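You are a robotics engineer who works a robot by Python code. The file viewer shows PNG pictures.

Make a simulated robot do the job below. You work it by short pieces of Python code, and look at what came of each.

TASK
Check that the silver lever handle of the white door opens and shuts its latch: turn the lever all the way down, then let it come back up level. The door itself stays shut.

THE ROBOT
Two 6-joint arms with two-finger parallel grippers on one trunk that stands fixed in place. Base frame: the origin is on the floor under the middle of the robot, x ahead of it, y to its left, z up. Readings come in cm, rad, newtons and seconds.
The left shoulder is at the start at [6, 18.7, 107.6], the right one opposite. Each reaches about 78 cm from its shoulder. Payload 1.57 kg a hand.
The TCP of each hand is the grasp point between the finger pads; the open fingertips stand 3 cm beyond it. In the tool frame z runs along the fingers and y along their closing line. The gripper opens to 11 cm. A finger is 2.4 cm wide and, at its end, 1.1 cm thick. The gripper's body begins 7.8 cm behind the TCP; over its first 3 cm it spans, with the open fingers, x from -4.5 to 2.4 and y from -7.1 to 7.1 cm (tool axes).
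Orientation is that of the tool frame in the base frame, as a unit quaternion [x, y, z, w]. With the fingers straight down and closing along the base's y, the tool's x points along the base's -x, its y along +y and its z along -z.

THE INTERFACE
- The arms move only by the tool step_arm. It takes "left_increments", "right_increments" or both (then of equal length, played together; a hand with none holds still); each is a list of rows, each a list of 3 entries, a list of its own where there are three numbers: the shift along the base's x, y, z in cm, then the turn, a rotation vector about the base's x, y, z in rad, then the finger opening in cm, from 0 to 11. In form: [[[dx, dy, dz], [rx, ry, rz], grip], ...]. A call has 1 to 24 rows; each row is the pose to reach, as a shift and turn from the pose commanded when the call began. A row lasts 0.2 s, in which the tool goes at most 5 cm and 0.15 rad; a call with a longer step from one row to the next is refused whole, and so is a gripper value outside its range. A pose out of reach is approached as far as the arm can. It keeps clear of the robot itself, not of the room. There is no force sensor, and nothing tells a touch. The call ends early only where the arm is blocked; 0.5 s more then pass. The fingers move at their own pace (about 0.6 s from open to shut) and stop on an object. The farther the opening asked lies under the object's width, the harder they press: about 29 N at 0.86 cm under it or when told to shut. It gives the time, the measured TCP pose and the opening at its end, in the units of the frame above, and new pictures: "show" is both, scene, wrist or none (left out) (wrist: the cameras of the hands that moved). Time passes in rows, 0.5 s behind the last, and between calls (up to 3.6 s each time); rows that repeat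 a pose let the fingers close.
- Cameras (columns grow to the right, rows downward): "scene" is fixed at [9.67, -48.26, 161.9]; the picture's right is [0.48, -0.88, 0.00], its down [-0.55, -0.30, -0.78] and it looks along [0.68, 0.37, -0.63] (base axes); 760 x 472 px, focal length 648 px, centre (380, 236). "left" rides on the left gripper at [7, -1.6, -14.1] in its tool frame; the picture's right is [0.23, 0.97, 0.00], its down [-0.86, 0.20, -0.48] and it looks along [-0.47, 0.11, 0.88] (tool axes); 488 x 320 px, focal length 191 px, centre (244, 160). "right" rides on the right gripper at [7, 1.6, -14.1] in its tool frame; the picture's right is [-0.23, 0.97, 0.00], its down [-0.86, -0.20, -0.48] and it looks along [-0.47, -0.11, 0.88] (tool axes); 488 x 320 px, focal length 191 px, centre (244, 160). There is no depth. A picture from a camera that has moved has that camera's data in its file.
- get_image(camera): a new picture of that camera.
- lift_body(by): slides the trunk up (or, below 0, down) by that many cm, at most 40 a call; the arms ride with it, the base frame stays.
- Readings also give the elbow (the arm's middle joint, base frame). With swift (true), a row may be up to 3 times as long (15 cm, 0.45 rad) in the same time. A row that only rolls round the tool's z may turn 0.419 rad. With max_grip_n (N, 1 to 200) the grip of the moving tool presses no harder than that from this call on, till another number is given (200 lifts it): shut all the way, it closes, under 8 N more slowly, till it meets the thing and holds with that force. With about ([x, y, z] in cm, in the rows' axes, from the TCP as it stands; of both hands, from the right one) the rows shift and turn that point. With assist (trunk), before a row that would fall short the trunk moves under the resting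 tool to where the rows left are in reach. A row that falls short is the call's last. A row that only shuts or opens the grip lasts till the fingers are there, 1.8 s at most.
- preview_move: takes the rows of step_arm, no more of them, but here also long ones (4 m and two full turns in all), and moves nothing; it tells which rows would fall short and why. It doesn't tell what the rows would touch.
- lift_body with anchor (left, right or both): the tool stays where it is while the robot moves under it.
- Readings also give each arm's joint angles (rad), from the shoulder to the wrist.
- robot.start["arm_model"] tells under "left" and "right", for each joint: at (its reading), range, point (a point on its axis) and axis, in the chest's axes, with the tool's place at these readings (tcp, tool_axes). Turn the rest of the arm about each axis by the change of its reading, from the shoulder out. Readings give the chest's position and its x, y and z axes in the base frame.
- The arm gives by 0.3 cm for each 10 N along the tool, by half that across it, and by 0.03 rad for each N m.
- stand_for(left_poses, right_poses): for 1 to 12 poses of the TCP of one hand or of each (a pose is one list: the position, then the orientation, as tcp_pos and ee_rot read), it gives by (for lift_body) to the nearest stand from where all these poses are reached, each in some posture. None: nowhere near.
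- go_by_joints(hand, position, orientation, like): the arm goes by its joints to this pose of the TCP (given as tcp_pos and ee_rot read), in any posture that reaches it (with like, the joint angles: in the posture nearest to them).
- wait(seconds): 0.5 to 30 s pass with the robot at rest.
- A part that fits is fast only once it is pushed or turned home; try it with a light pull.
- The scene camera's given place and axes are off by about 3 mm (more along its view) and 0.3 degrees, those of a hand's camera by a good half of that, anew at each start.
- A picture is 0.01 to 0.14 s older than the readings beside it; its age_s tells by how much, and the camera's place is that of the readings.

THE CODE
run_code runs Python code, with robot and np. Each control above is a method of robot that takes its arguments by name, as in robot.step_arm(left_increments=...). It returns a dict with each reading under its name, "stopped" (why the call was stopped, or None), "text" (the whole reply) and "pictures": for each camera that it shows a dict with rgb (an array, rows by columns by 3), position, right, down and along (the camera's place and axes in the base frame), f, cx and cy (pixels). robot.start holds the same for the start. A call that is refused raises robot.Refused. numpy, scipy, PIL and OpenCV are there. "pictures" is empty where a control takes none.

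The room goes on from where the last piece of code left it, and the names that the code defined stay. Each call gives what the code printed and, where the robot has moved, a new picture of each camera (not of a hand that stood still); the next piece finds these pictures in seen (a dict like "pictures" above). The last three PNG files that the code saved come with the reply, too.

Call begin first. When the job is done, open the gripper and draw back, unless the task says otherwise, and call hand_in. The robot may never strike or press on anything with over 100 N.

Request:
begin()

```text
The code runs in /workdir/runs/start0.
time: 0.0
left_tcp_pos: [40.23, 6.12, 121.56]
left_ee_rot: [0.0, 1.0, 0.0, 0.0]
left_grip_width: 11.0
left_joint angles: [-0.351, 0.433, 0.0, 0.698, 0.0, 2.011, 0.351]
left_elbow: [20.24, 13.69, 132.2]
right_tcp_pos: [33.77, -29.75, 123.34]
right_ee_rot: [0.0, 1.0, 0.0, 0.0]
right_grip_width: 11.02
right_joint angles: [0.375, 0.152, 0.0, 1.044, 0.0, 1.946, -0.374]
right_elbow: [12.96, -21.48, 135.16]
trunk travel left (down, up): [-60.4, 38.6]
chest position: [0.06, -0.16, 107.61]
chest axes: [[1.0, -0.0004, -0.0009], [0.0004, 1.0, 0.0006], [0.0009, -0.0006, 1.0]]
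at 0 s; pictures: scene, right, left
```

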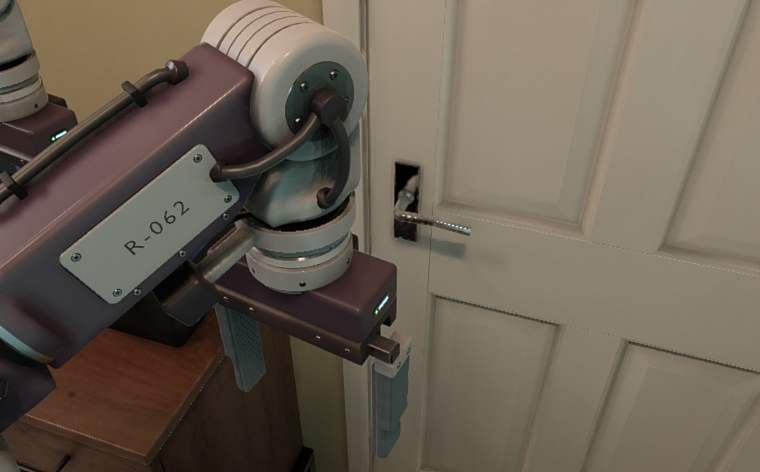

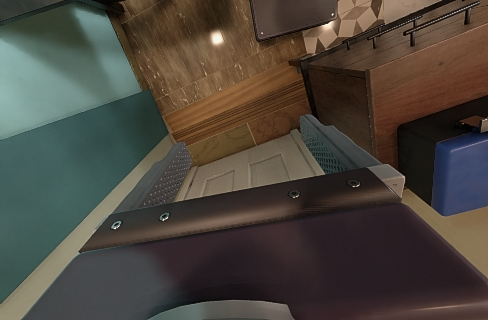

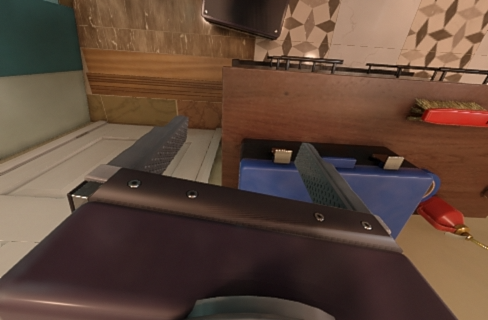

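```python
from PIL import Image
import json
print(robot.start.keys())
for k,p in robot.start['pictures'].items():
    print(k,{a:(b if a!='rgb' else b.shape) for a,b in p.items()})
print(robot.start['arm_model'])
im=Image.fromarray(robot.start['pictures']['scene']['rgb'])
im.crop((340,130,520,290)).resize((1080,960),Image.LANCZOS).save('a.png')
```

```text
dict_keys(['stopped', 'text', 'time', 'left_tcp_pos', 'left_ee_rot', 'left_grip_width', 'left_joint angles', 'left_elbow', 'right_tcp_pos', 'right_ee_rot', 'right_grip_width', 'right_joint angles', 'right_elbow', 'trunk travel left (down, up)', 'chest position', 'chest axes', 'pictures', 'arm_model'])
scene {'position': array([  9.67, -48.26, 161.9 ]), 'right': array([ 0.4792, -0.8777,  0.    ]), 'down': array([-0.5519, -0.3014, -0.7775]), 'along': array([ 0.6824,  0.3726, -0.6289]), 'f': 648.4, 'cx': 380.0, 'cy': 236.0, 'age_s': 0.107, 'rgb': (472, 760, 3)}
right {'position': array([ 26.87, -28.13, 137.41]), 'right': array([0.2284, 0.9735, 0.002 ]), 'down': array([ 0.8551, -0.2015,  0.4778]), 'along': array([ 0.4655, -0.1073, -0.8784]), 'f': 191.1, 'cx': 244.0, 'cy': 160.0, 'age_s': 0.083, 'rgb': (320, 488, 3)}
left {'position': array([ 33.41,   4.53, 135.58]), 'right': array([-2.269e-01,  9.739e-01,  1.000e-04]), 'down': array([0.8562, 0.1995, 0.4766]), 'along': array([ 0.4642,  0.1082, -0.8791]), 'f': 191.1, 'cx': 244.0, 'cy': 160.0, 'age_s': 0.112, 'rgb': (320, 488, 3)}
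{'left': {'at': [-0.35151, 0.43267, 0.0, 0.69848, 0.0, 2.00992, 0.35099], 'range': [[-2.25147, 2.25147], [-0.31416, 2.70526], [0.0, 0.0], [0.03491, 2.56563], [-2.86234, 2.86234], [-0.95993, 2.00713], [-3.00197, 3.00197]], 'point': [[5.91, 18.8, -9.97], [5.9, 18.8, 0.03], [9.27, 17.57, 7.81], [19.97, 13.65, 24.58], [25.47, 11.64, 31.03], [39.98, 6.32, 38.32], [39.99, 6.32, 31.32]], 'axis': [[-0.0009, 0.0006, 1.0], [0.3443, 0.9389, -0.0003], [0.0, 0.0, 0.0], [0.3443, 0.9389, -0.0003], [-0.8492, 0.3113, -0.4266], [0.3442, 0.9389, -0.0002], [-0.0014, 0.0008, 1.0]], 'slides': [False, False, False, False, False, False, False], 'tcp': [40.01, 6.3, 14.02], 'tool_axes': [[-1.0, 0.0004, -0.0014], [0.0004, 1.0, -0.0008], [0.0014, -0.0008, -1.0]]}, 'right': {'at': [0.37455, 0.15167, 0.0, 1.04371, 0.0, 1.94604, -0.3742], 'range': [[-2.25147, 2.25147], [-0.31416, 2.70526], [0.0, 0.0], [0.03491, 2.56563], [-2.86234, 2.86234], [-0.95993, 2.00713], [-3.00197, 3.00197]], 'point': [[5.91, -18.68, -9.95], [5.9, -18.67, 0.05], [7.1, -19.14, 8.52], [12.97, -21.44, 27.79], [18.79, -23.73, 33.86], [33.58, -29.54, 40.14], [33.59, -29.54, 33.14]], 'axis': [[0.0009, -0.0006, -1.0], [0.3659, 0.9307, -0.0003], [0.0, 0.0, 0.0], [0.3659, 0.9307, -0.0003], [0.8655, -0.3402, 0.3676], [0.3659, 0.9306, -0.0003], [0.0009, -0.0007, -1.0]], 'slides': [False, False, False, False, False, False, False], 'tcp': [33.6, -29.56, 15.84], 'tool_axes': [[-1.0, 0.0005, -0.0009], [0.0005, 1.0, -0.0007], [0.0009, -0.0007, -1.0]]}}
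at 0 s; pictures: a.png
```

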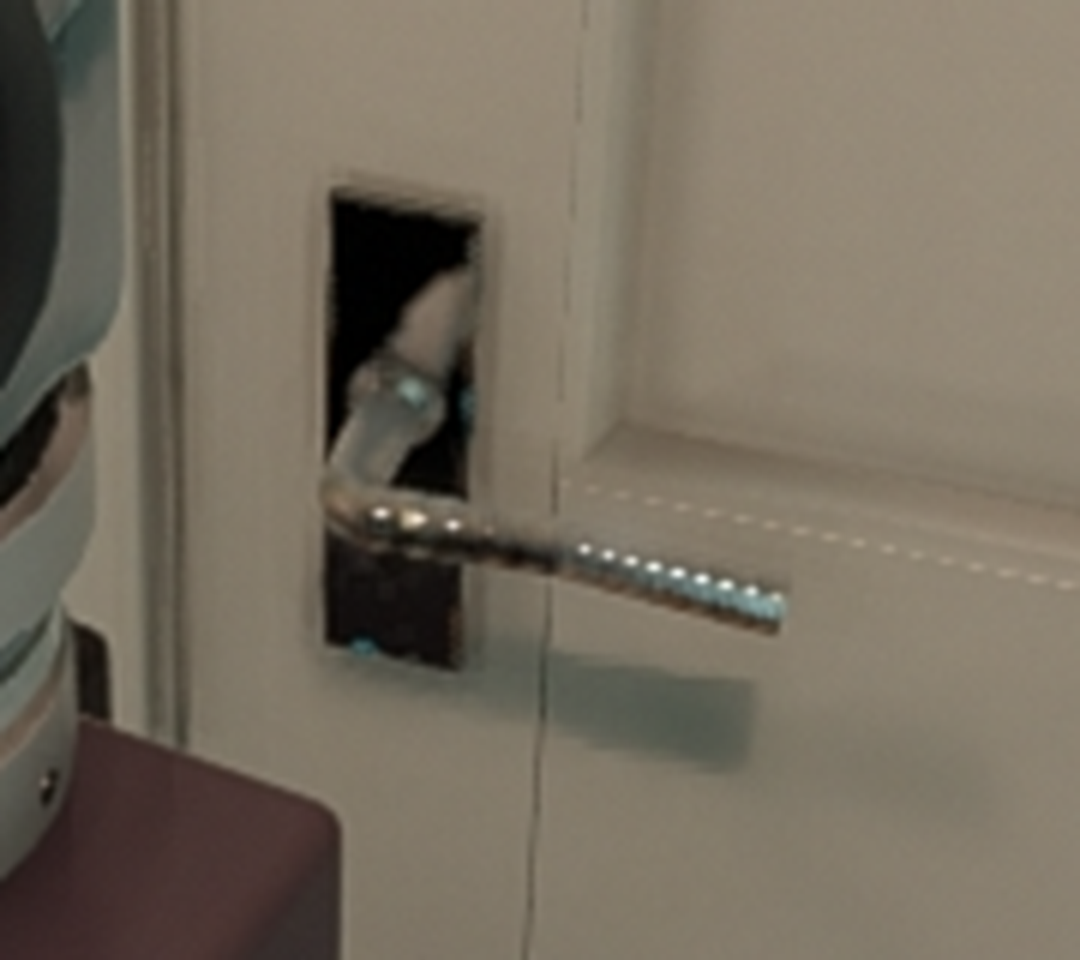

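```python
from scipy.spatial.transform import Rotation as R
import cv2
np.set_printoptions(precision=3,suppress=True)
def ray(p,u,v):
    d=np.array(p['along'])+np.array(p['right'])*(u-p['cx'])/p['f']+np.array(p['down'])*(v-p['cy'])/p['f']
    return np.array(p['position'],float),d/np.linalg.norm(d)
def atz(p,u,v,z):
    o,d=ray(p,u,v); return o+d*(z-o[2])/d[2]
def proj(p,X):
    q=np.array(X)-p['position']; 
    return np.array([p['cx']+p['f']*(q@p['right'])/(q@p['along']),p['cy']+p['f']*(q@p['down'])/(q@p['along'])])
P=robot.start['pictures']; S0=P['scene']
for a in [(434,211),(583,238),(661,252),(759,270),(433,294),(562,324),(626,340),(759,372),(398,213),(471,232)]:
    print(a,atz(S0,*a,100))
Image.fromarray(P['right']['rgb']).resize((1464,960),Image.LANCZOS).save('a.png')
Image.fromarray(P['left']['rgb']).resize((1464,960),Image.LANCZOS).save('b.png')
Image.fromarray(P['scene']['rgb']).resize((1520,944),Image.LANCZOS).save('c.png')
```

```text
(434, 211) [ 86.522 -16.105 100.   ]
(583, 238) [ 91.124 -38.761 100.   ]
(661, 252) [ 93.382 -49.713 100.   ]
(759, 270) [ 95.962 -62.701 100.   ]
(433, 294) [ 69.244 -23.986 100.   ]
(562, 324) [ 72.209 -41.068 100.   ]
(626, 340) [ 73.383 -48.978 100.   ]
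(759, 372) [ 75.85  -64.177 100.   ]
(398, 213) [ 83.301 -11.312 100.   ]
(471, 232) [ 84.36  -23.338 100.   ]
at 0 s; pictures: a.png, b.png, c.png
```

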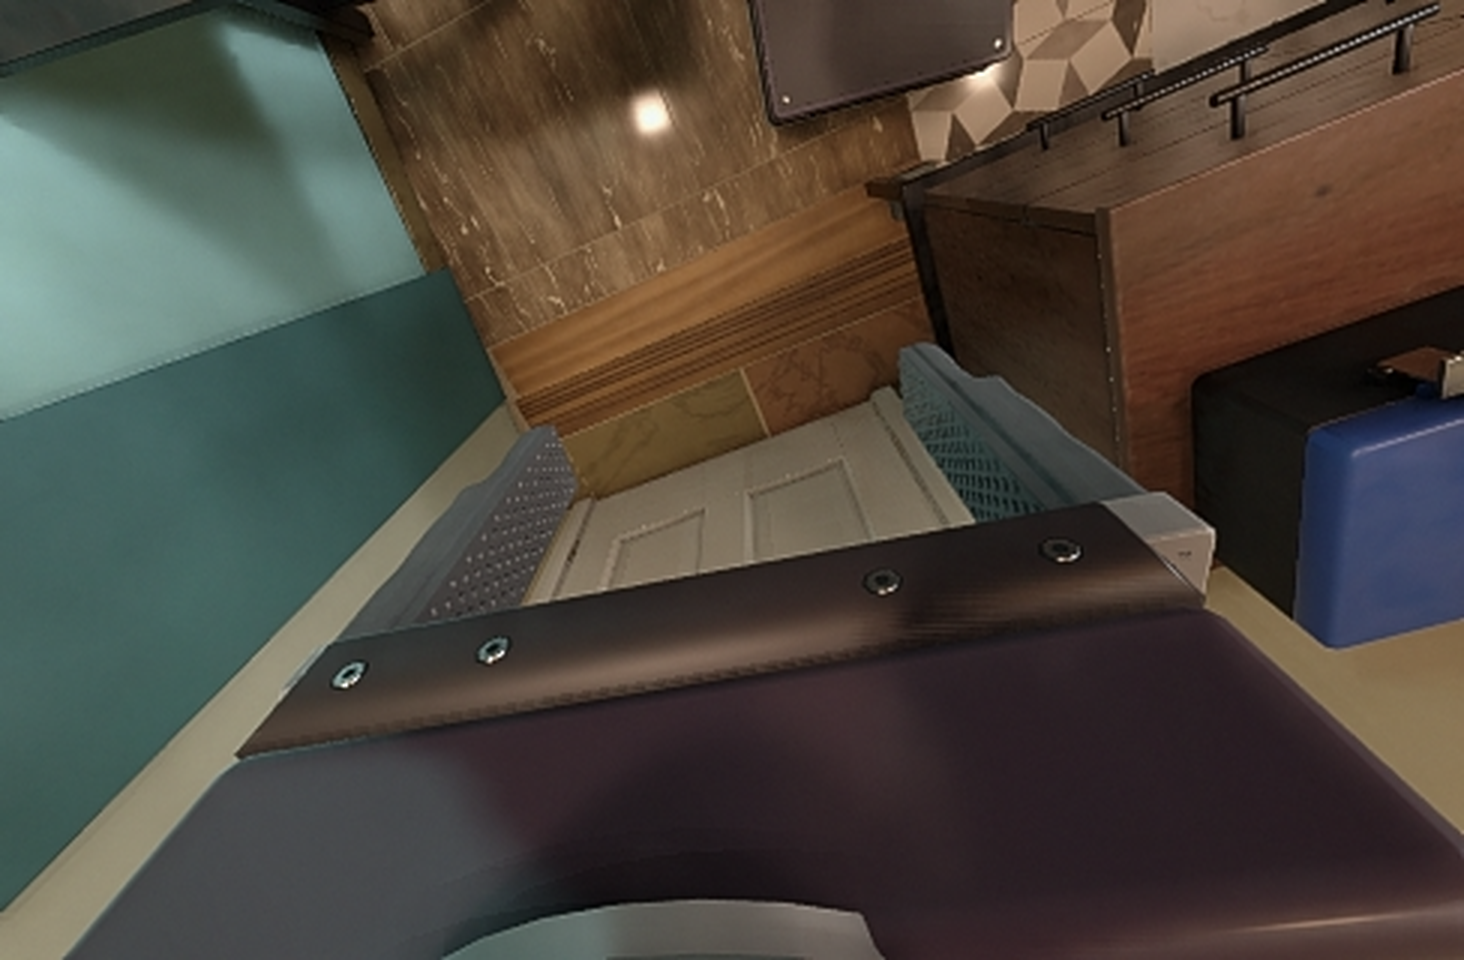

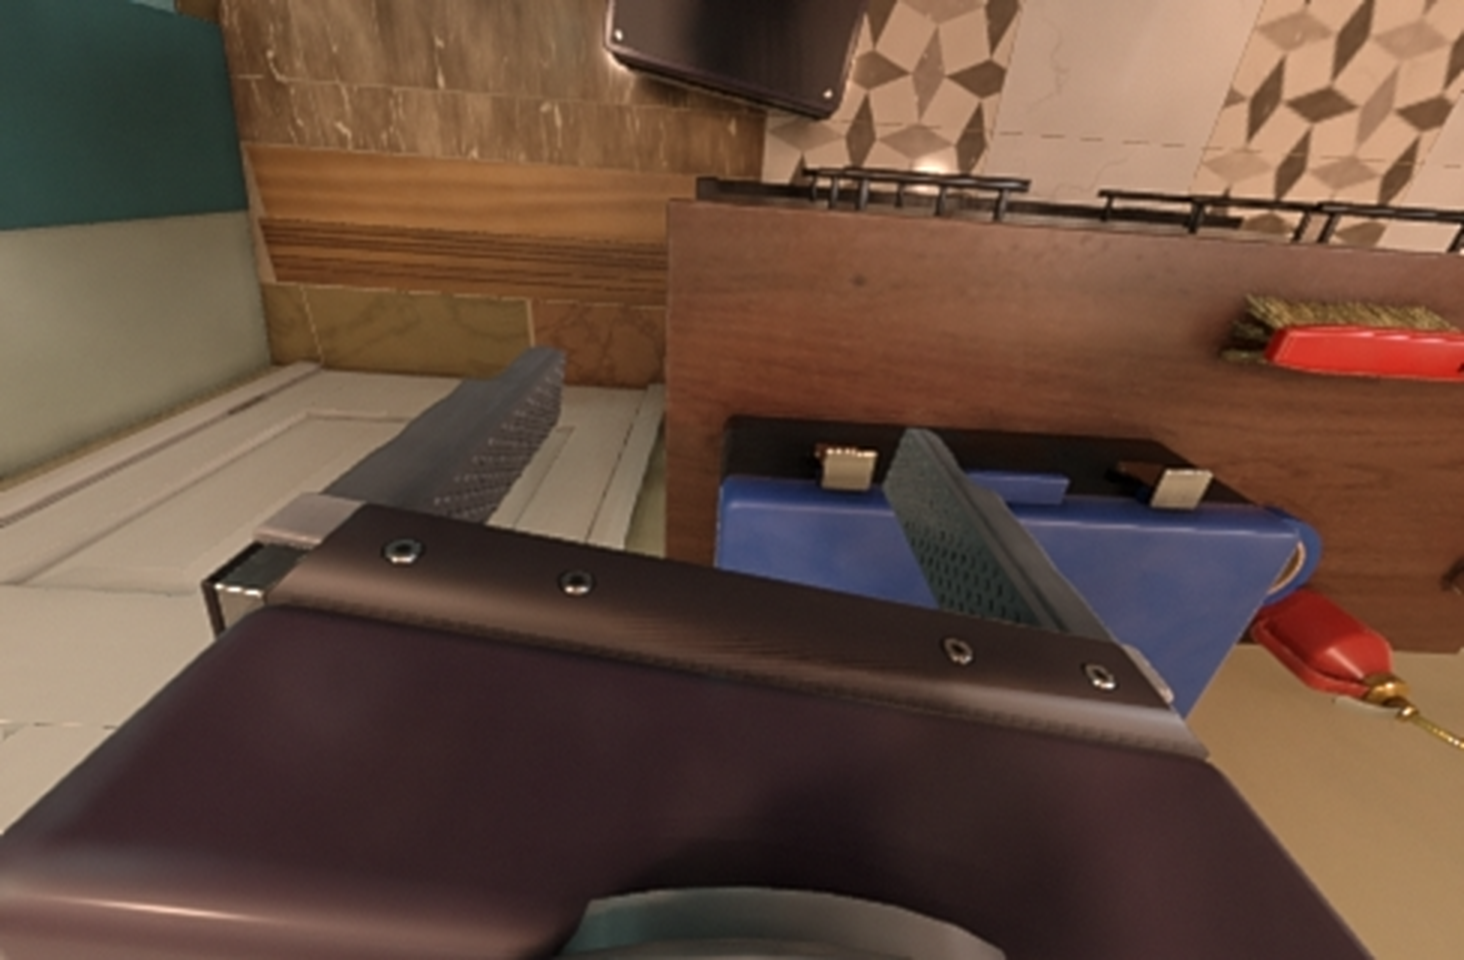

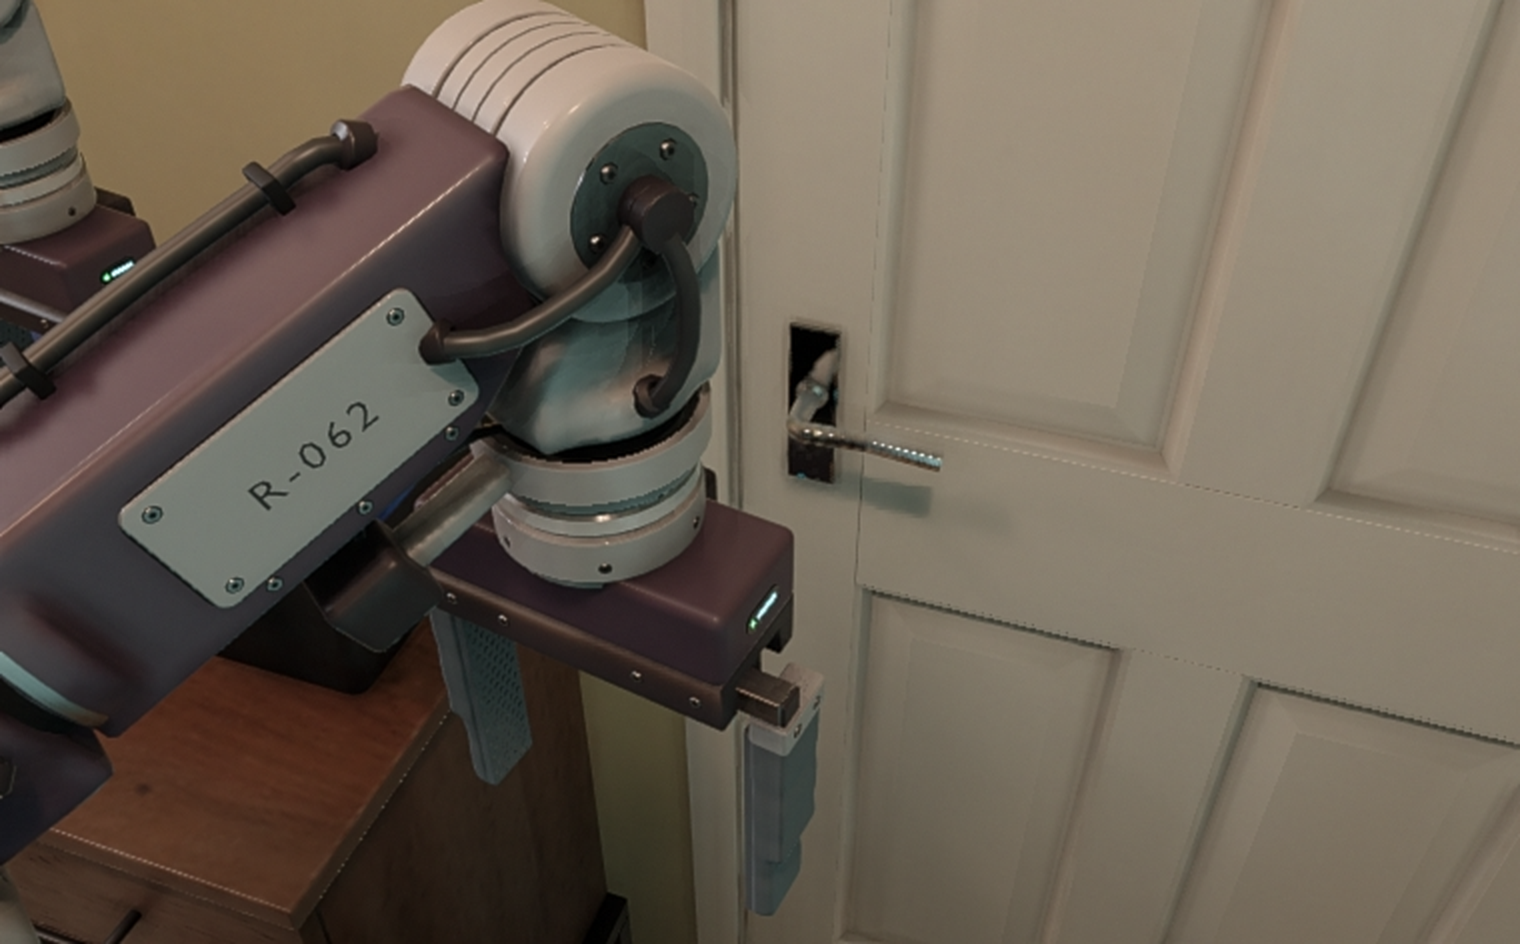

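```python
for a in [(590,497),(730,447),(872,400)]:
    print('R',atz(P['right'],a[0]/3,a[1]/3,0))
for a in [(325,370),(460,379),(645,390)]:
    print('L',atz(P['left'],a[0]/3,a[1]/3,0))
print('wall', [atz(P['right'],a[0]/3,a[1]/3,0) for a in [(370,75),(500,350)]])
print('dresser', [atz(P['left'],a[0]/3,a[1]/3,85) for a in [(668,200),(668,540)]])
```

```text
R [ 95.88  -84.446   0.   ]
R [ 89.891 -43.161   0.   ]
R [85.342 -5.066  0.   ]
L [ 97.805 -82.28    0.   ]
L [ 92.677 -50.232   0.   ]
L [85.176 -5.548  0.   ]
wall [array([ -5.055, -93.567,   0.   ]), array([ 51.8  , -91.517,   0.   ])]
dresser [array([36.656,  0.074, 85.   ]), array([68.735,  5.772, 85.   ])]
at 0 s; pictures: none, as the robot has not moved
```

```python
from scipy.optimize import least_squares
AM=robot.start['arm_model']['right']
def fk(q,chest=np.array([0.06,-0.16,107.61])):
    Rm=np.eye(3); t=np.zeros(3); pts=[]
    for i in range(7):
        ax=np.array(AM['axis'][i]); p=np.array(AM['point'][i])
        pts.append(Rm@p+t+chest)
        if np.linalg.norm(ax)<0.5: continue
        Ri=R.from_rotvec(ax/np.linalg.norm(ax)*(q[i]-AM['at'][i])).as_matrix()
        t=Rm@(p-Ri@p)+t; Rm=Rm@Ri
    return Rm@np.array(AM['tcp'])+t+chest, Rm@np.array(AM['tool_axes']).T, pts
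idx=[0,1,3,4,5,6]
lo=np.array([AM['range'][i][0] for i in idx]); hi=np.array([AM['range'][i][1] for i in idx])
def ik(pos,Rt,h=107.61,n=25):
    out=[]; rng=np.random.default_rng(0)
    for k in range(n):
        def f(x):
            q=np.zeros(7); q[idx]=x; p,Rm,_=fk(q,np.array([0.06,-0.16,h]))
            return np.r_[p-pos,30*R.from_matrix(Rm@Rt.T).as_rotvec()]
        s=least_squares(f,rng.uniform(lo,hi),bounds=(lo,hi),max_nfev=60)
        if s.cost<0.01 and not any(np.abs(s.x-o).max()<0.05 for o in out): out.append(s.x)
    return out
yaw=np.radians(9)
def frame(yaw,roll,pitch=0):
    # roll=0: tool y up, tool x to the left
    n=np.array([np.cos(yaw),np.sin(yaw),0]); l=np.array([-np.sin(yaw),np.cos(yaw),0]); up=np.array([0,0,1.])
    M=np.c_[l,up,n]
    return R.from_rotvec(l*pitch).as_matrix()@R.from_rotvec(n*roll).as_matrix()@M
for h in (107.6,97,90):
  for pos in ([60,-23,103],[70,-21,102],[81,-20,101]):
    for roll in (0,np.pi):
        print(h,pos,roll,ik(np.array(pos,float),frame(yaw,roll),h,10))
```

```text
107.6 [60, -23, 103] 0 [array([ 0.259,  0.738,  2.157,  2.714,  1.345, -1.469])]
107.6 [60, -23, 103] 3.141592653589793 [array([0.259, 0.738, 2.157, 2.714, 1.345, 1.673])]
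107.6 [70, -21, 102] 0 [array([ 0.148,  0.932,  1.682,  2.792,  1.069, -1.397])]
107.6 [70, -21, 102] 3.141592653589793 [array([0.147, 0.932, 1.682, 2.793, 1.069, 1.745])]
107.6 [81, -20, 101] 0 [array([ 0.097,  1.303,  0.849,  2.7  ,  0.628, -1.205]), array([ 0.097,  1.304,  0.848, -0.443, -0.628,  1.938])]
107.6 [81, -20, 101] 3.141592653589793 [array([0.097, 1.304, 0.849, 2.7  , 0.628, 1.936])]
97 [60, -23, 103] 0 [array([ 0.259,  0.404,  2.147,  2.652,  1.036, -1.305])]
97 [60, -23, 103] 3.141592653589793 [array([0.259, 0.405, 2.147, 2.653, 1.036, 1.836])]
97 [70, -21, 102] 0 [array([ 0.148,  0.669,  1.687,  2.722,  0.83 , -1.278])]
97 [70, -21, 102] 3.141592653589793 [array([0.148, 0.67 , 1.687, 2.723, 0.83 , 1.863]), array([ 0.148,  0.67 ,  1.687, -0.419, -0.83 , -1.278])]
97 [81, -20, 101] 0 [array([ 0.097,  1.082,  0.883,  2.546,  0.464, -1.025])]
97 [81, -20, 101] 3.141592653589793 [array([0.097, 1.082, 0.883, 2.547, 0.465, 2.115]), array([ 0.097,  1.082,  0.882, -0.596, -0.465, -1.025])]
90 [60, -23, 103] 0 [array([ 0.259,  0.238,  2.052,  2.55 ,  0.812, -1.137])]
90 [60, -23, 103] 3.141592653589793 [array([0.259, 0.238, 2.053, 2.551, 0.812, 2.004]), array([ 0.259,  0.238,  2.052, -0.592, -0.812, -1.137])]
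90 [70, -21, 102] 0 [array([ 0.148,  0.541,  1.604,  2.616,  0.642, -1.135])]
90 [70, -21, 102] 3.141592653589793 [array([0.148, 0.541, 1.605, 2.617, 0.642, 2.006]), array([ 0.148,  0.541,  1.604, -0.526, -0.642, -1.135])]
90 [81, -20, 101] 0 [array([ 0.097,  1.011,  0.749,  2.195,  0.315, -0.648])]
90 [81, -20, 101] 3.141592653589793 [array([ 0.097,  1.011,  0.749, -0.946, -0.315, -0.648]), array([0.097, 1.01 , 0.75 , 2.198, 0.315, 2.491])]
at 0 s; pictures: none, as the robot has not moved
```

```python
Rt=frame(yaw,np.pi,0.35); pos=np.array([60,-22,108.])
sol=ik(pos,Rt,107.6,20); print(sol)
s=[x for x in sol if abs(x[3])<1.5][0]
q=np.zeros(7); q[idx]=s
r=robot.go_by_joints(hand='right',position=pos.tolist(),orientation=R.from_matrix(Rt).as_quat().tolist(),like=q.tolist())
print(r['text'])
```

```text
[array([0.21 , 0.363, 2.068, 2.487, 0.588, 2.008]), array([ 0.211,  0.363,  2.067, -0.656, -0.588, -1.133])]
time: 3.8
left_tcp_pos: [40.26, 6.13, 121.54]
left_ee_rot: [0.0, 1.0, 0.001, -0.001]
left_grip_width: 11.0
left_joint angles: [-0.353, 0.435, 0.0, 0.696, 0.0, 2.011, 0.351]
left_elbow: [20.14, 13.24, 132.47]
right_tcp_pos: [60.01, -21.99, 107.91]
right_ee_rot: [0.623, -0.533, 0.371, -0.436]
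right_grip_width: 11.02
right_joint angles: [0.215, 0.356, 0.0, 2.07, -0.668, -0.585, -1.121]
right_elbow: [18.71, -21.49, 133.1]
trunk travel left (down, up): [-60.4, 38.6]
chest position: [0.09, -0.15, 107.61]
chest axes: [[1.0, 0.0, -0.0012], [0.0, 1.0, 0.0005], [0.0012, -0.0005, 1.0]]
at 4 s; pictures: scene, right
```

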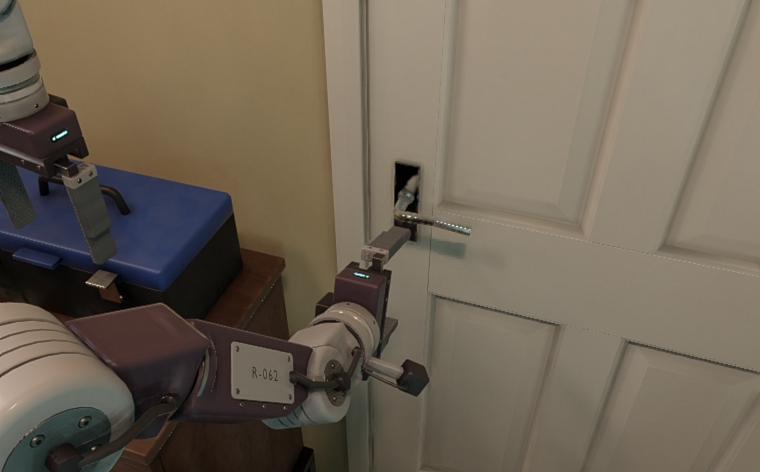

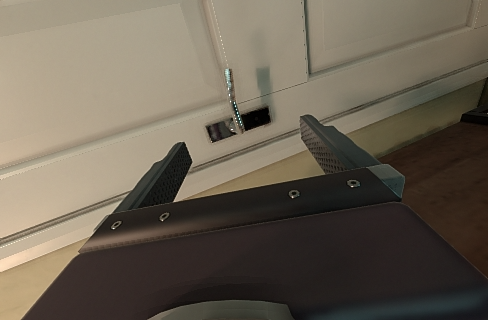

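```python
V1=dict(seen)
def crop(p,box,k,name,grid=10,marks=()):
    from PIL import ImageDraw
    im=Image.fromarray(p['rgb']).crop(box).resize(((box[2]-box[0])*k,(box[3]-box[1])*k),Image.BICUBIC)
    d=ImageDraw.Draw(im)
    for u in range((box[0]//grid+1)*grid,box[2],grid):
        x=(u-box[0])*k; d.line([x,0,x,8],fill=(255,255,0)); d.text((x+2,8),str(u),fill=(255,255,0))
    for v in range((box[1]//grid+1)*grid,box[3],grid):
        y=(v-box[1])*k; d.line([0,y,8,y],fill=(255,255,0)); d.text((10,y-4),str(v),fill=(255,255,0))
    for m in marks:
        u,v=proj(p,m); x=(u-box[0])*k; y=(v-box[1])*k
        d.ellipse([x-3,y-3,x+3,y+3],outline=(255,0,0))
    im.save(name)
crop(V1['right'],(190,55,290,155),10,'a.png')
crop(V1['scene'],(380,150,480,250),10,'b.png')
print({k:v for k,v in V1['right'].items() if k!='rgb'})
```

```text
{'position': array([ 47.41, -31.12, 111.37]), 'right': array([-0.368,  0.174, -0.913]), 'down': array([-0.509,  0.784,  0.355]), 'along': array([ 0.778,  0.595, -0.2  ]), 'f': 191.1, 'cx': 244.0, 'cy': 160.0, 'age_s': 0.101}
at 4 s; pictures: a.png, b.png
```

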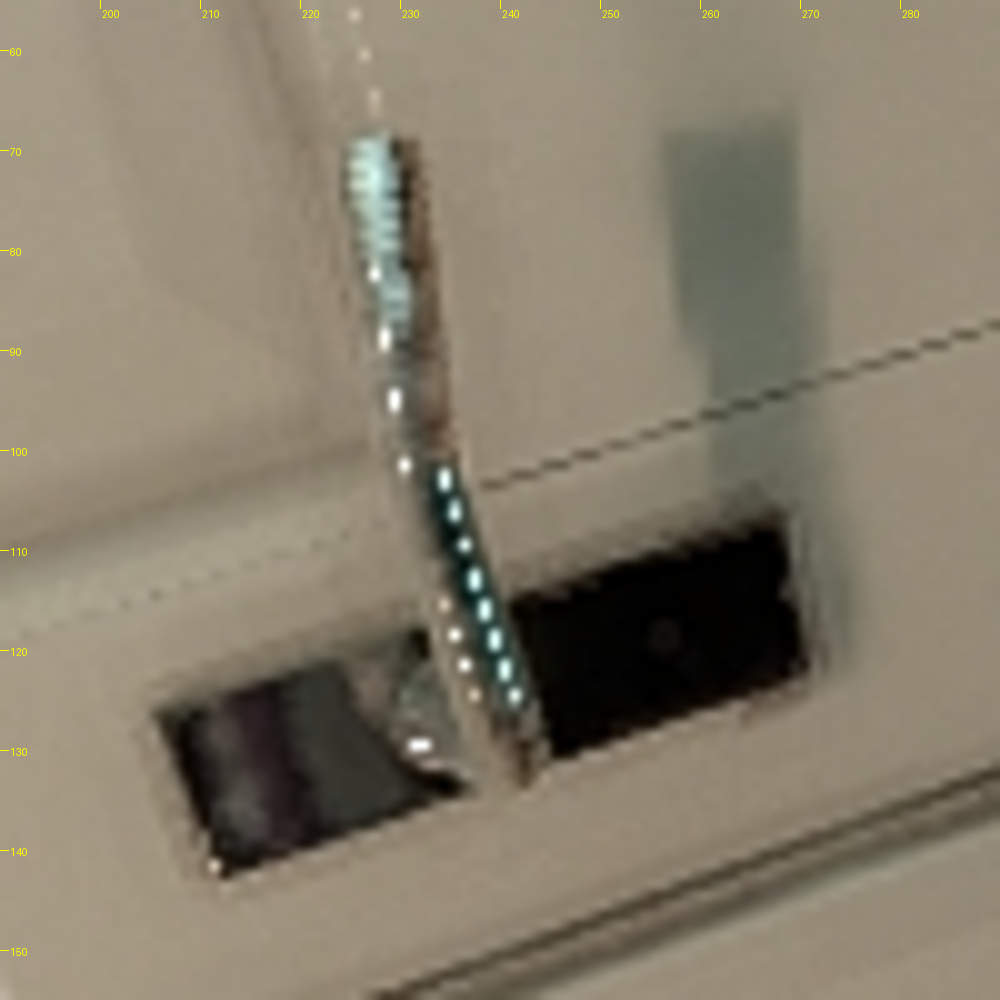

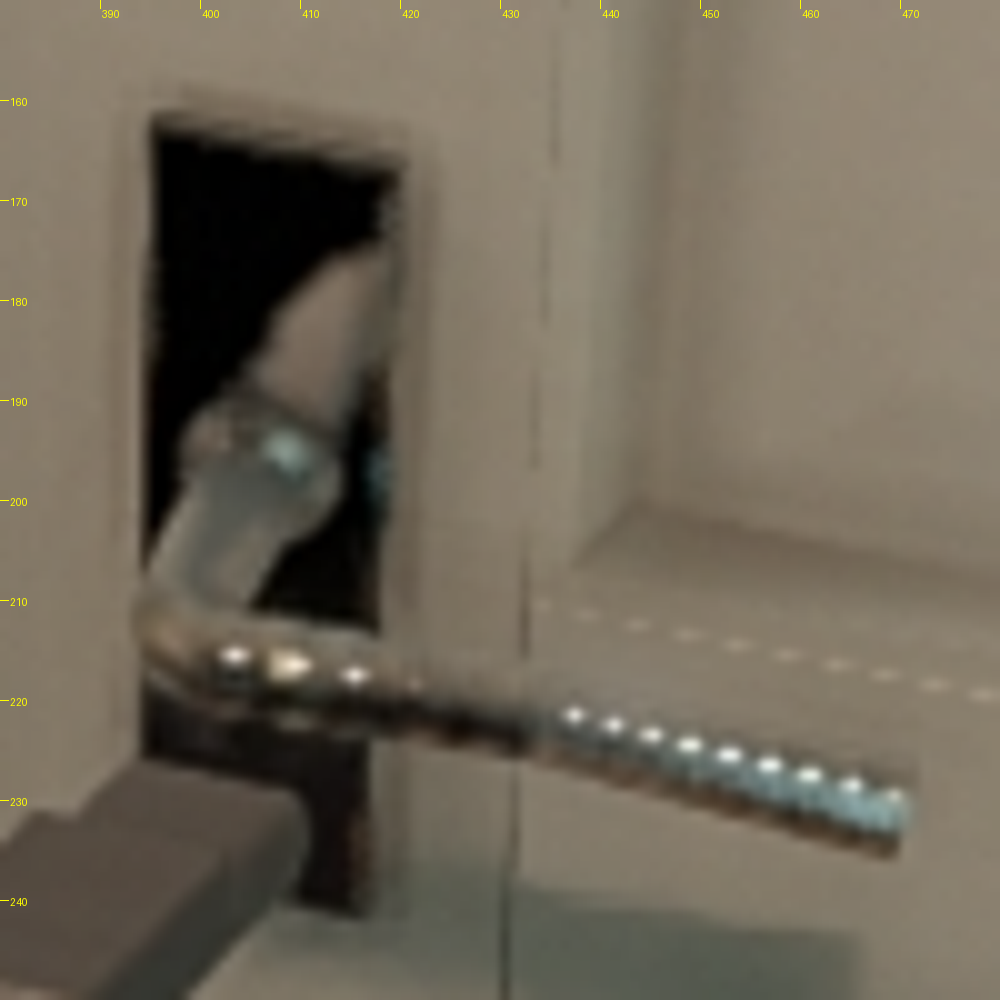

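```python
def tri(obs):
    A=np.zeros((3,3)); b=np.zeros(3); rs=[]
    for p,u,v in obs:
        o,d=ray(p,u,v); M=np.eye(3)-np.outer(d,d); A+=M; b+=M@o; rs.append((o,M))
    X=np.linalg.solve(A,b)
    return X,[round(float(np.linalg.norm(M@(X-o))),2) for o,M in rs]
s,w=V1['scene'],V1['right']
pts={'TL':((395,162),(211.5,143)),'TR':((420,167),(205.5,126)),'BR':((417,241.5),(268,106)),'BL':((394,237.5),(271,122)),
'tip':((470.5,230.5),(228.3,68.5)),'bend':((398,214),(240.5,130)),'hub':((406.5,195),(233,126))}
for k,(a,b) in pts.items(): print(k,tri([(s,*a),(w,*b)]))
print('panel corner',tri([(s,433.5,294),(w,309,75)]))
```

```text
TL (array([ 85.065,  -9.879, 108.123]), [0.14, 0.14])
TR (array([ 85.544, -13.927, 108.175]), [0.16, 0.16])
BR (array([ 86.051, -13.63 ,  93.066]), [0.03, 0.03])
BL (array([85.129, -9.852, 93.13 ]), [0.1, 0.1])
tip (array([ 82.796, -23.983, 101.51 ]), [0.23, 0.23])
bend (array([ 80.612, -12.886, 102.165]), [0.2, 0.2])
hub (array([ 85.438, -11.872, 102.358]), [0.18, 0.18])
panel corner (array([ 88.025, -16.713,  80.527]), [0.27, 0.27])
at 4 s; pictures: none, as the robot has not moved
```

```python
cmd={'p':pos.copy(),'R':Rt.copy(),'g':11.0}
def rows_to(poses,g=None):
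    g=cmd['g'] if g is None else g
    return [[(p-cmd['p']).tolist(),R.from_matrix(M@cmd['R'].T).as_rotvec().tolist(),g] for p,M in poses]
def interp(p,M,dl=2.5,da=0.12):
    rv=R.from_matrix(M@cmd['R'].T).as_rotvec()
    n=int(max(1,np.ceil(np.linalg.norm(p-cmd['p'])/dl),np.ceil(np.linalg.norm(rv)/da)))
    return [(cmd['p']+(p-cmd['p'])*k/n,R.from_rotvec(rv*k/n).as_matrix()@cmd['R']) for k in range(1,n+1)]
def play(poses,g=None,show='both',**kw):
    r=robot.step_arm(right_increments=rows_to(poses,g),show=show,**kw)
    cmd['p'],cmd['R']=poses[-1][0].copy(),poses[-1][1].copy()
    if g is not None: cmd['g']=g
    e=np.array(r['right_tcp_pos'])-cmd['p']; er=R.from_matrix(R.from_quat(r['right_ee_rot']).as_matrix()@cmd['R'].T).as_rotvec()
    print('t',r['time'],'stopped',r['stopped'],'tcp',r['right_tcp_pos'],'err',e,er,'g',r['right_grip_width'],'q',r['right_joint angles'])
    return r
def move(p,M,g=None,dl=2.5,da=0.12,**kw):
    return play(interp(np.array(p,float),M,dl,da),g,**kw)
r=move([70,-17,105],frame(yaw,np.pi,0.2)); V2=r['pictures']
print(robot.preview_move(right_increments=rows_to(interp(np.array([70,-19,105.]),frame(yaw,-np.pi/2,0.2))))['text'])
crop(V2['right'],(160,10,320,170),6,'a.png')
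```

```text
t 5.4 stopped None tcp [69.76, -16.8, 104.98] err [-0.24  0.2  -0.02] [-0.001  0.002  0.003] g 11.02 q [0.047, 0.717, 0.0, 1.716, -0.323, -0.684, -1.36]
every row is in reach
at 5 s; pictures: scene, right, a.png
```

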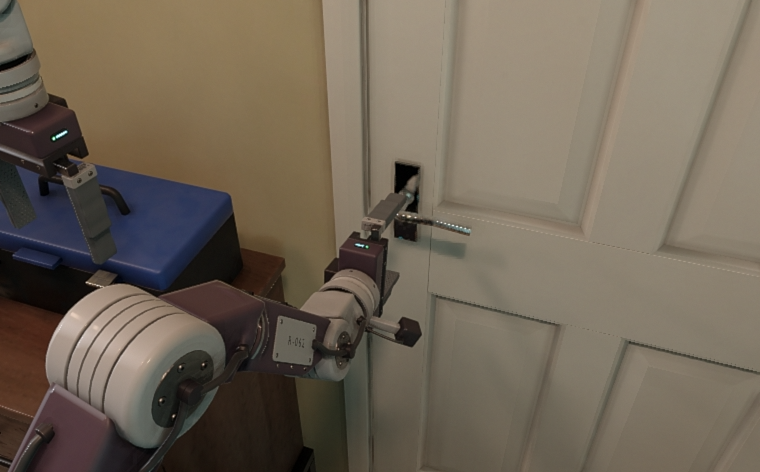

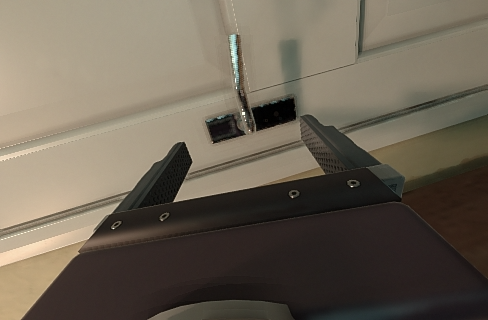

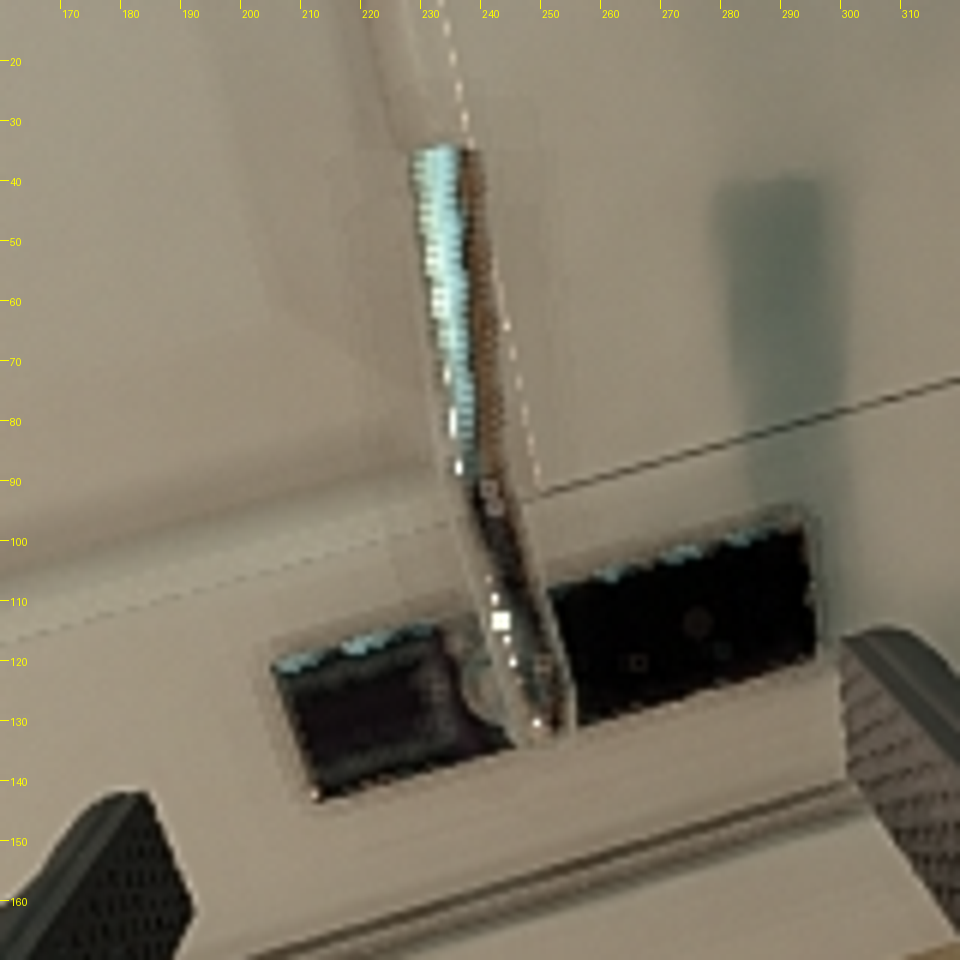

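```python
r=move([72,-18,102],frame(yaw,-np.pi/2,0.15)); r=robot.wait(seconds=0.5); V3={'right':robot.get_image(camera='right')['pictures']['right']}
r=move([73,-19,103],frame(yaw,0,0.1)); r=robot.wait(seconds=0.5); print(r['text']); V4={'right':robot.get_image(camera='right')['pictures']['right']}
Image.fromarray(V3['right']['rgb']).resize((1464,960),Image.BICUBIC).save('a.png')
Image.fromarray(V4['right']['rgb']).resize((1464,960),Image.BICUBIC).save('b.png')
```

```text
t 8.7 stopped None tcp [72.06, -17.93, 101.91] err [ 0.06  0.07 -0.09] [0.001 0.006 0.   ] g 11.02 q [0.07, 0.873, 0.0, 1.595, -0.326, -0.768, 0.206]
t 12.3 stopped None tcp [72.96, -19.0, 102.98] err [-0.04  0.   -0.02] [ 0.003 -0.002  0.002] g 11.02 q [0.093, 0.906, 0.0, 1.543, -0.349, -0.81, 1.794]
time: 12.8
left_tcp_pos: [40.28, 6.14, 121.55]
left_ee_rot: [0.0, 1.0, 0.001, -0.001]
left_grip_width: 11.0
left_joint angles: [-0.353, 0.431, 0.0, 0.7, 0.0, 2.011, 0.353]
left_elbow: [19.98, 13.51, 132.17]
right_tcp_pos: [72.93, -19.01, 102.96]
right_ee_rot: [0.48, 0.563, 0.512, 0.436]
right_grip_width: 11.02
right_joint angles: [0.094, 0.906, 0.0, 1.545, -0.349, -0.813, 1.791]
right_elbow: [30.37, -21.01, 122.6]
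trunk travel left (down, up): [-60.4, 38.6]
chest position: [0.21, -0.05, 107.55]
chest axes: [[1.0, 0.0, -0.0018], [0.0, 1.0, 0.0005], [0.0018, -0.0005, 1.0]]
at 13 s; pictures: scene, right, a.png, b.png
```

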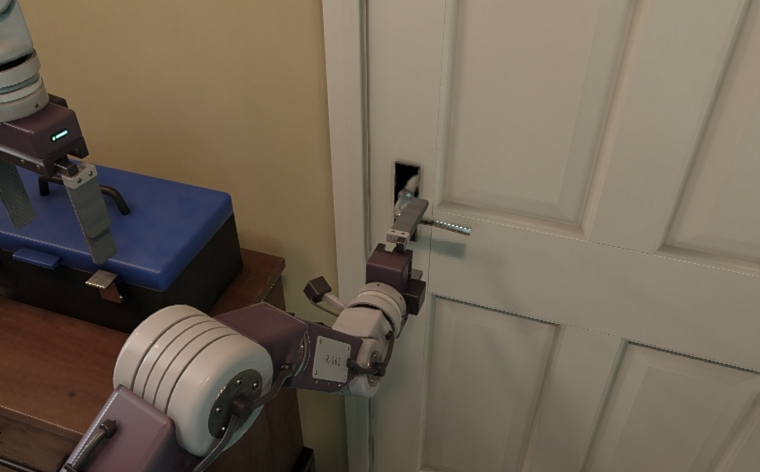

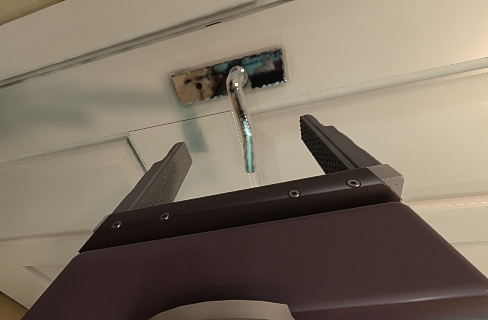

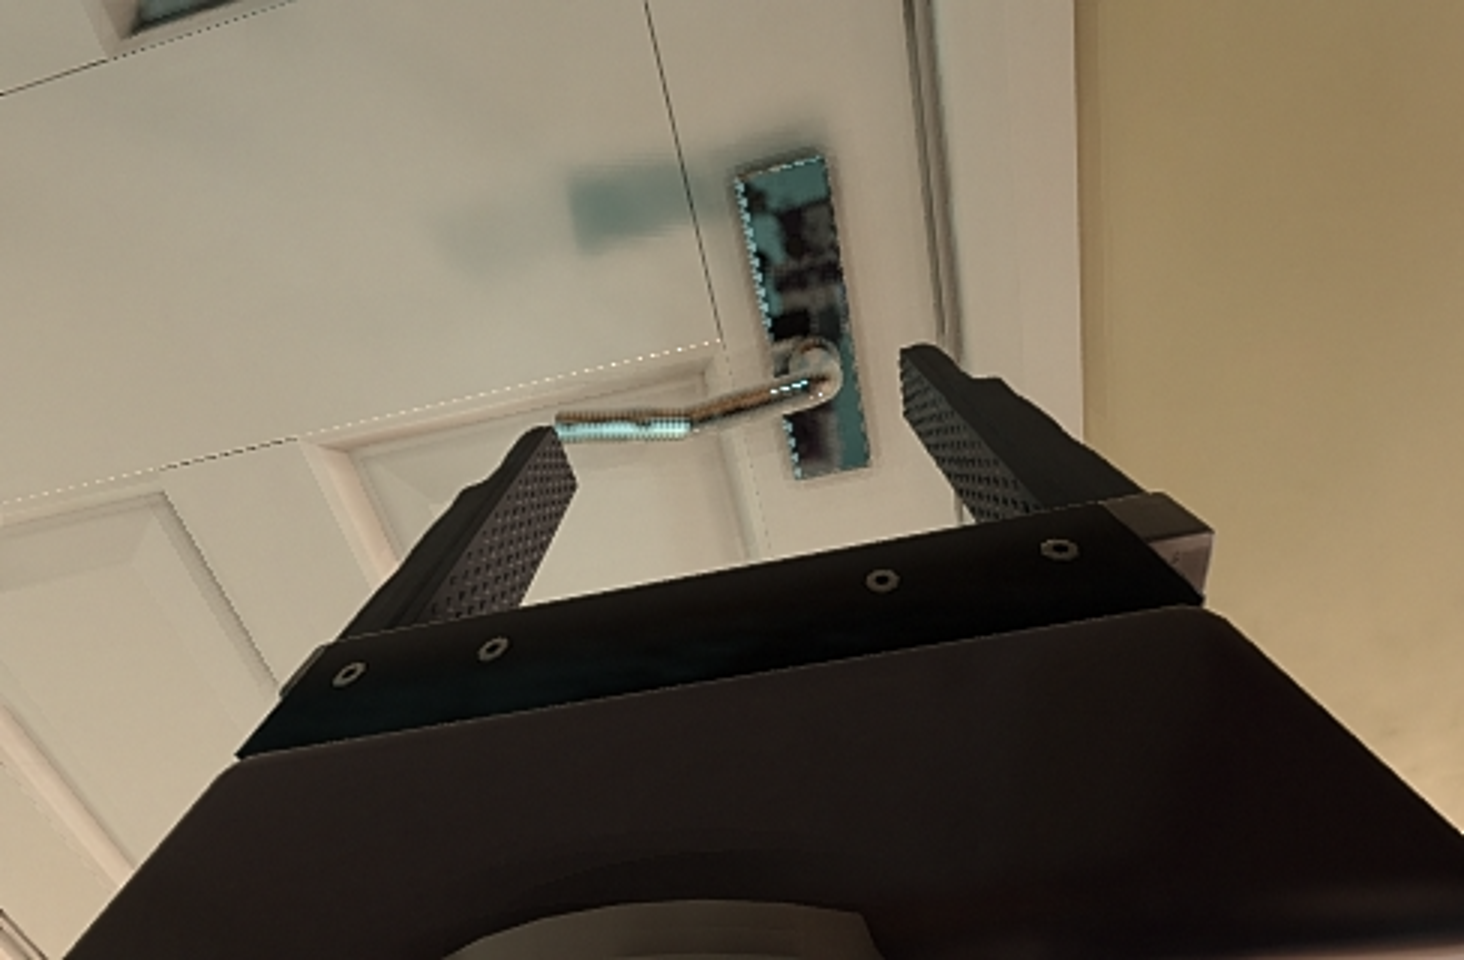

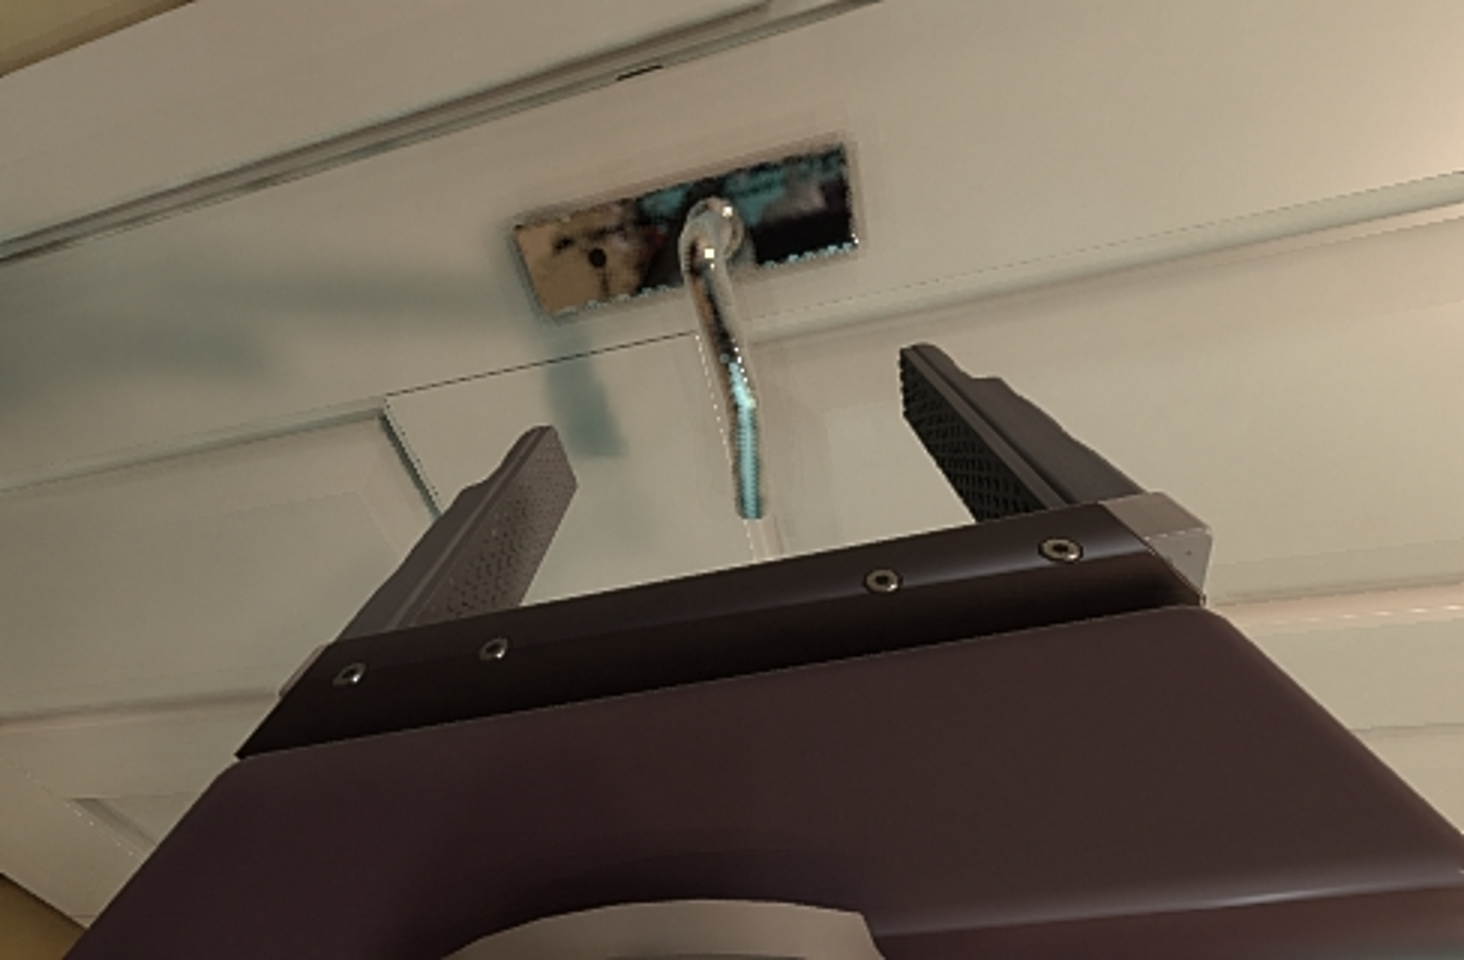

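```python
w2,w3,w4=V2['right'],V3['right'],V4['right']
obs={
'TL':[(s,395,162),(w,211.5,143),(w2,212,143.7),(w3,870/3,466/3),(w4,846/3,143/3)],
'TR':[(s,420,167),(w,205.5,126),(w2,205.5,120.5),(w3,797/3,479/3),(w4,858/3,246/3)],
'BR':[(s,417,241.5),(w,268,106),(w2,294,96.5),(w3,737/3,178/3),(w4,553/3,318/3)],
'BL':[(s,394,237.5),(w,271,122),(w2,296.3,119.5),(w3,825/3,153/3),(w4,513/3,227/3)],
'tip':[(s,470.5,230.5),(w,228.3,68.5),(w2,234,34.3),(w3,555/3,427/3),(w4,751/3,518/3)],
'kink':[(s,435,222),(w,232,100),(w2,240,89),(w3,690/3,423/3),(w4,740/3,385/3)],
'bend':[(s,399,214),(w,240.5,129),(w2,249.5,128),(w3,818/3,385/3),(w4,704/3,250/3)],
'hub':[(s,406.5,195),(w3,815/3,367/3),(w4,714/3,228/3)],
'corner':[(s,432.3,210.3),(w3,721/3,342/3),(w4,697/3,333/3)],
'corner2':[(s,428.5,292),(w,309,81),(w4,387/3,396/3)]}
T={}
for k,o in obs.items():
    T[k],e=tri(o); print(k,T[k],e,'wrist only',tri(o[1:])[0])
# door direction from the mid-rail edge in V3
a=atz(w3,721/3,342/3,T['corner'][2]);print(a)
for a in [(432.3,210.3),(590,241.5),(657,254.5),(759,274.5)]: print(atz(s,*a,T['corner'][2]))
for a in [(428.5,292),(563,324.3),(625,339),(759,371)]: print(atz(s,*a,T['corner2'][2]))
print(tri([(s,590,241.5),(w3,299/3,438/3)]))
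crop(w4,(190,10,290,180),6,'a.png'); crop(w3,(175,95,295,165),10,'b.png')
```

```text
TL [ 84.856 -10.223 108.167] [0.38, 0.06, 0.21, 0.25, 0.32] wrist only [ 84.655 -10.399 108.113]
TR [ 85.52  -14.127 108.094] [0.36, 0.09, 0.08, 0.18, 0.26] wrist only [ 85.454 -14.233 108.059]
BR [ 85.224 -14.144  93.495] [0.32, 0.1, 0.08, 0.21, 0.26] wrist only [ 84.845 -14.289  93.573]
BL [ 84.763 -10.156  93.306] [0.25, 0.03, 0.14, 0.15, 0.24] wrist only [ 84.59  -10.281  93.346]
tip [ 81.925 -24.43  101.711] [0.62, 0.05, 0.08, 0.31, 0.41] wrist only [ 81.617 -24.52  101.642]
kink [ 81.15  -18.826 102.455] [0.18, 0.4, 0.1, 0.3, 0.39] wrist only [ 81.362 -18.847 102.444]
bend [ 80.473 -13.283 102.261] [0.35, 0.12, 0.18, 0.16, 0.19] wrist only [ 80.502 -13.366 102.242]
hub [ 85.183 -12.121 102.262] [0.39, 0.25, 0.36] wrist only [ 84.106 -12.453 102.133]
corner [ 86.001 -16.355 100.19 ] [0.42, 0.21, 0.26] wrist only [ 85.533 -16.533 100.096]
corner2 [ 86.138 -16.322  82.276] [0.23, 0.3, 0.16] wrist only [ 86.092 -16.393  82.198]
[ 86.161 -16.551 100.19 ]
[ 86.325 -15.887 100.19 ]
[ 90.55 -39.93 100.19]
[ 92.258 -49.299 100.19 ]
[ 94.659 -62.733 100.19 ]
[ 86.381 -16.125  82.276]
[ 90.13  -39.175  82.276]
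[ 91.77  -48.992  82.276]
[ 95.015 -68.719  82.276]
(array([ 90.391, -40.034, 100.19 ]), [0.13, 0.13])
at 13 s; pictures: a.png, b.png
```

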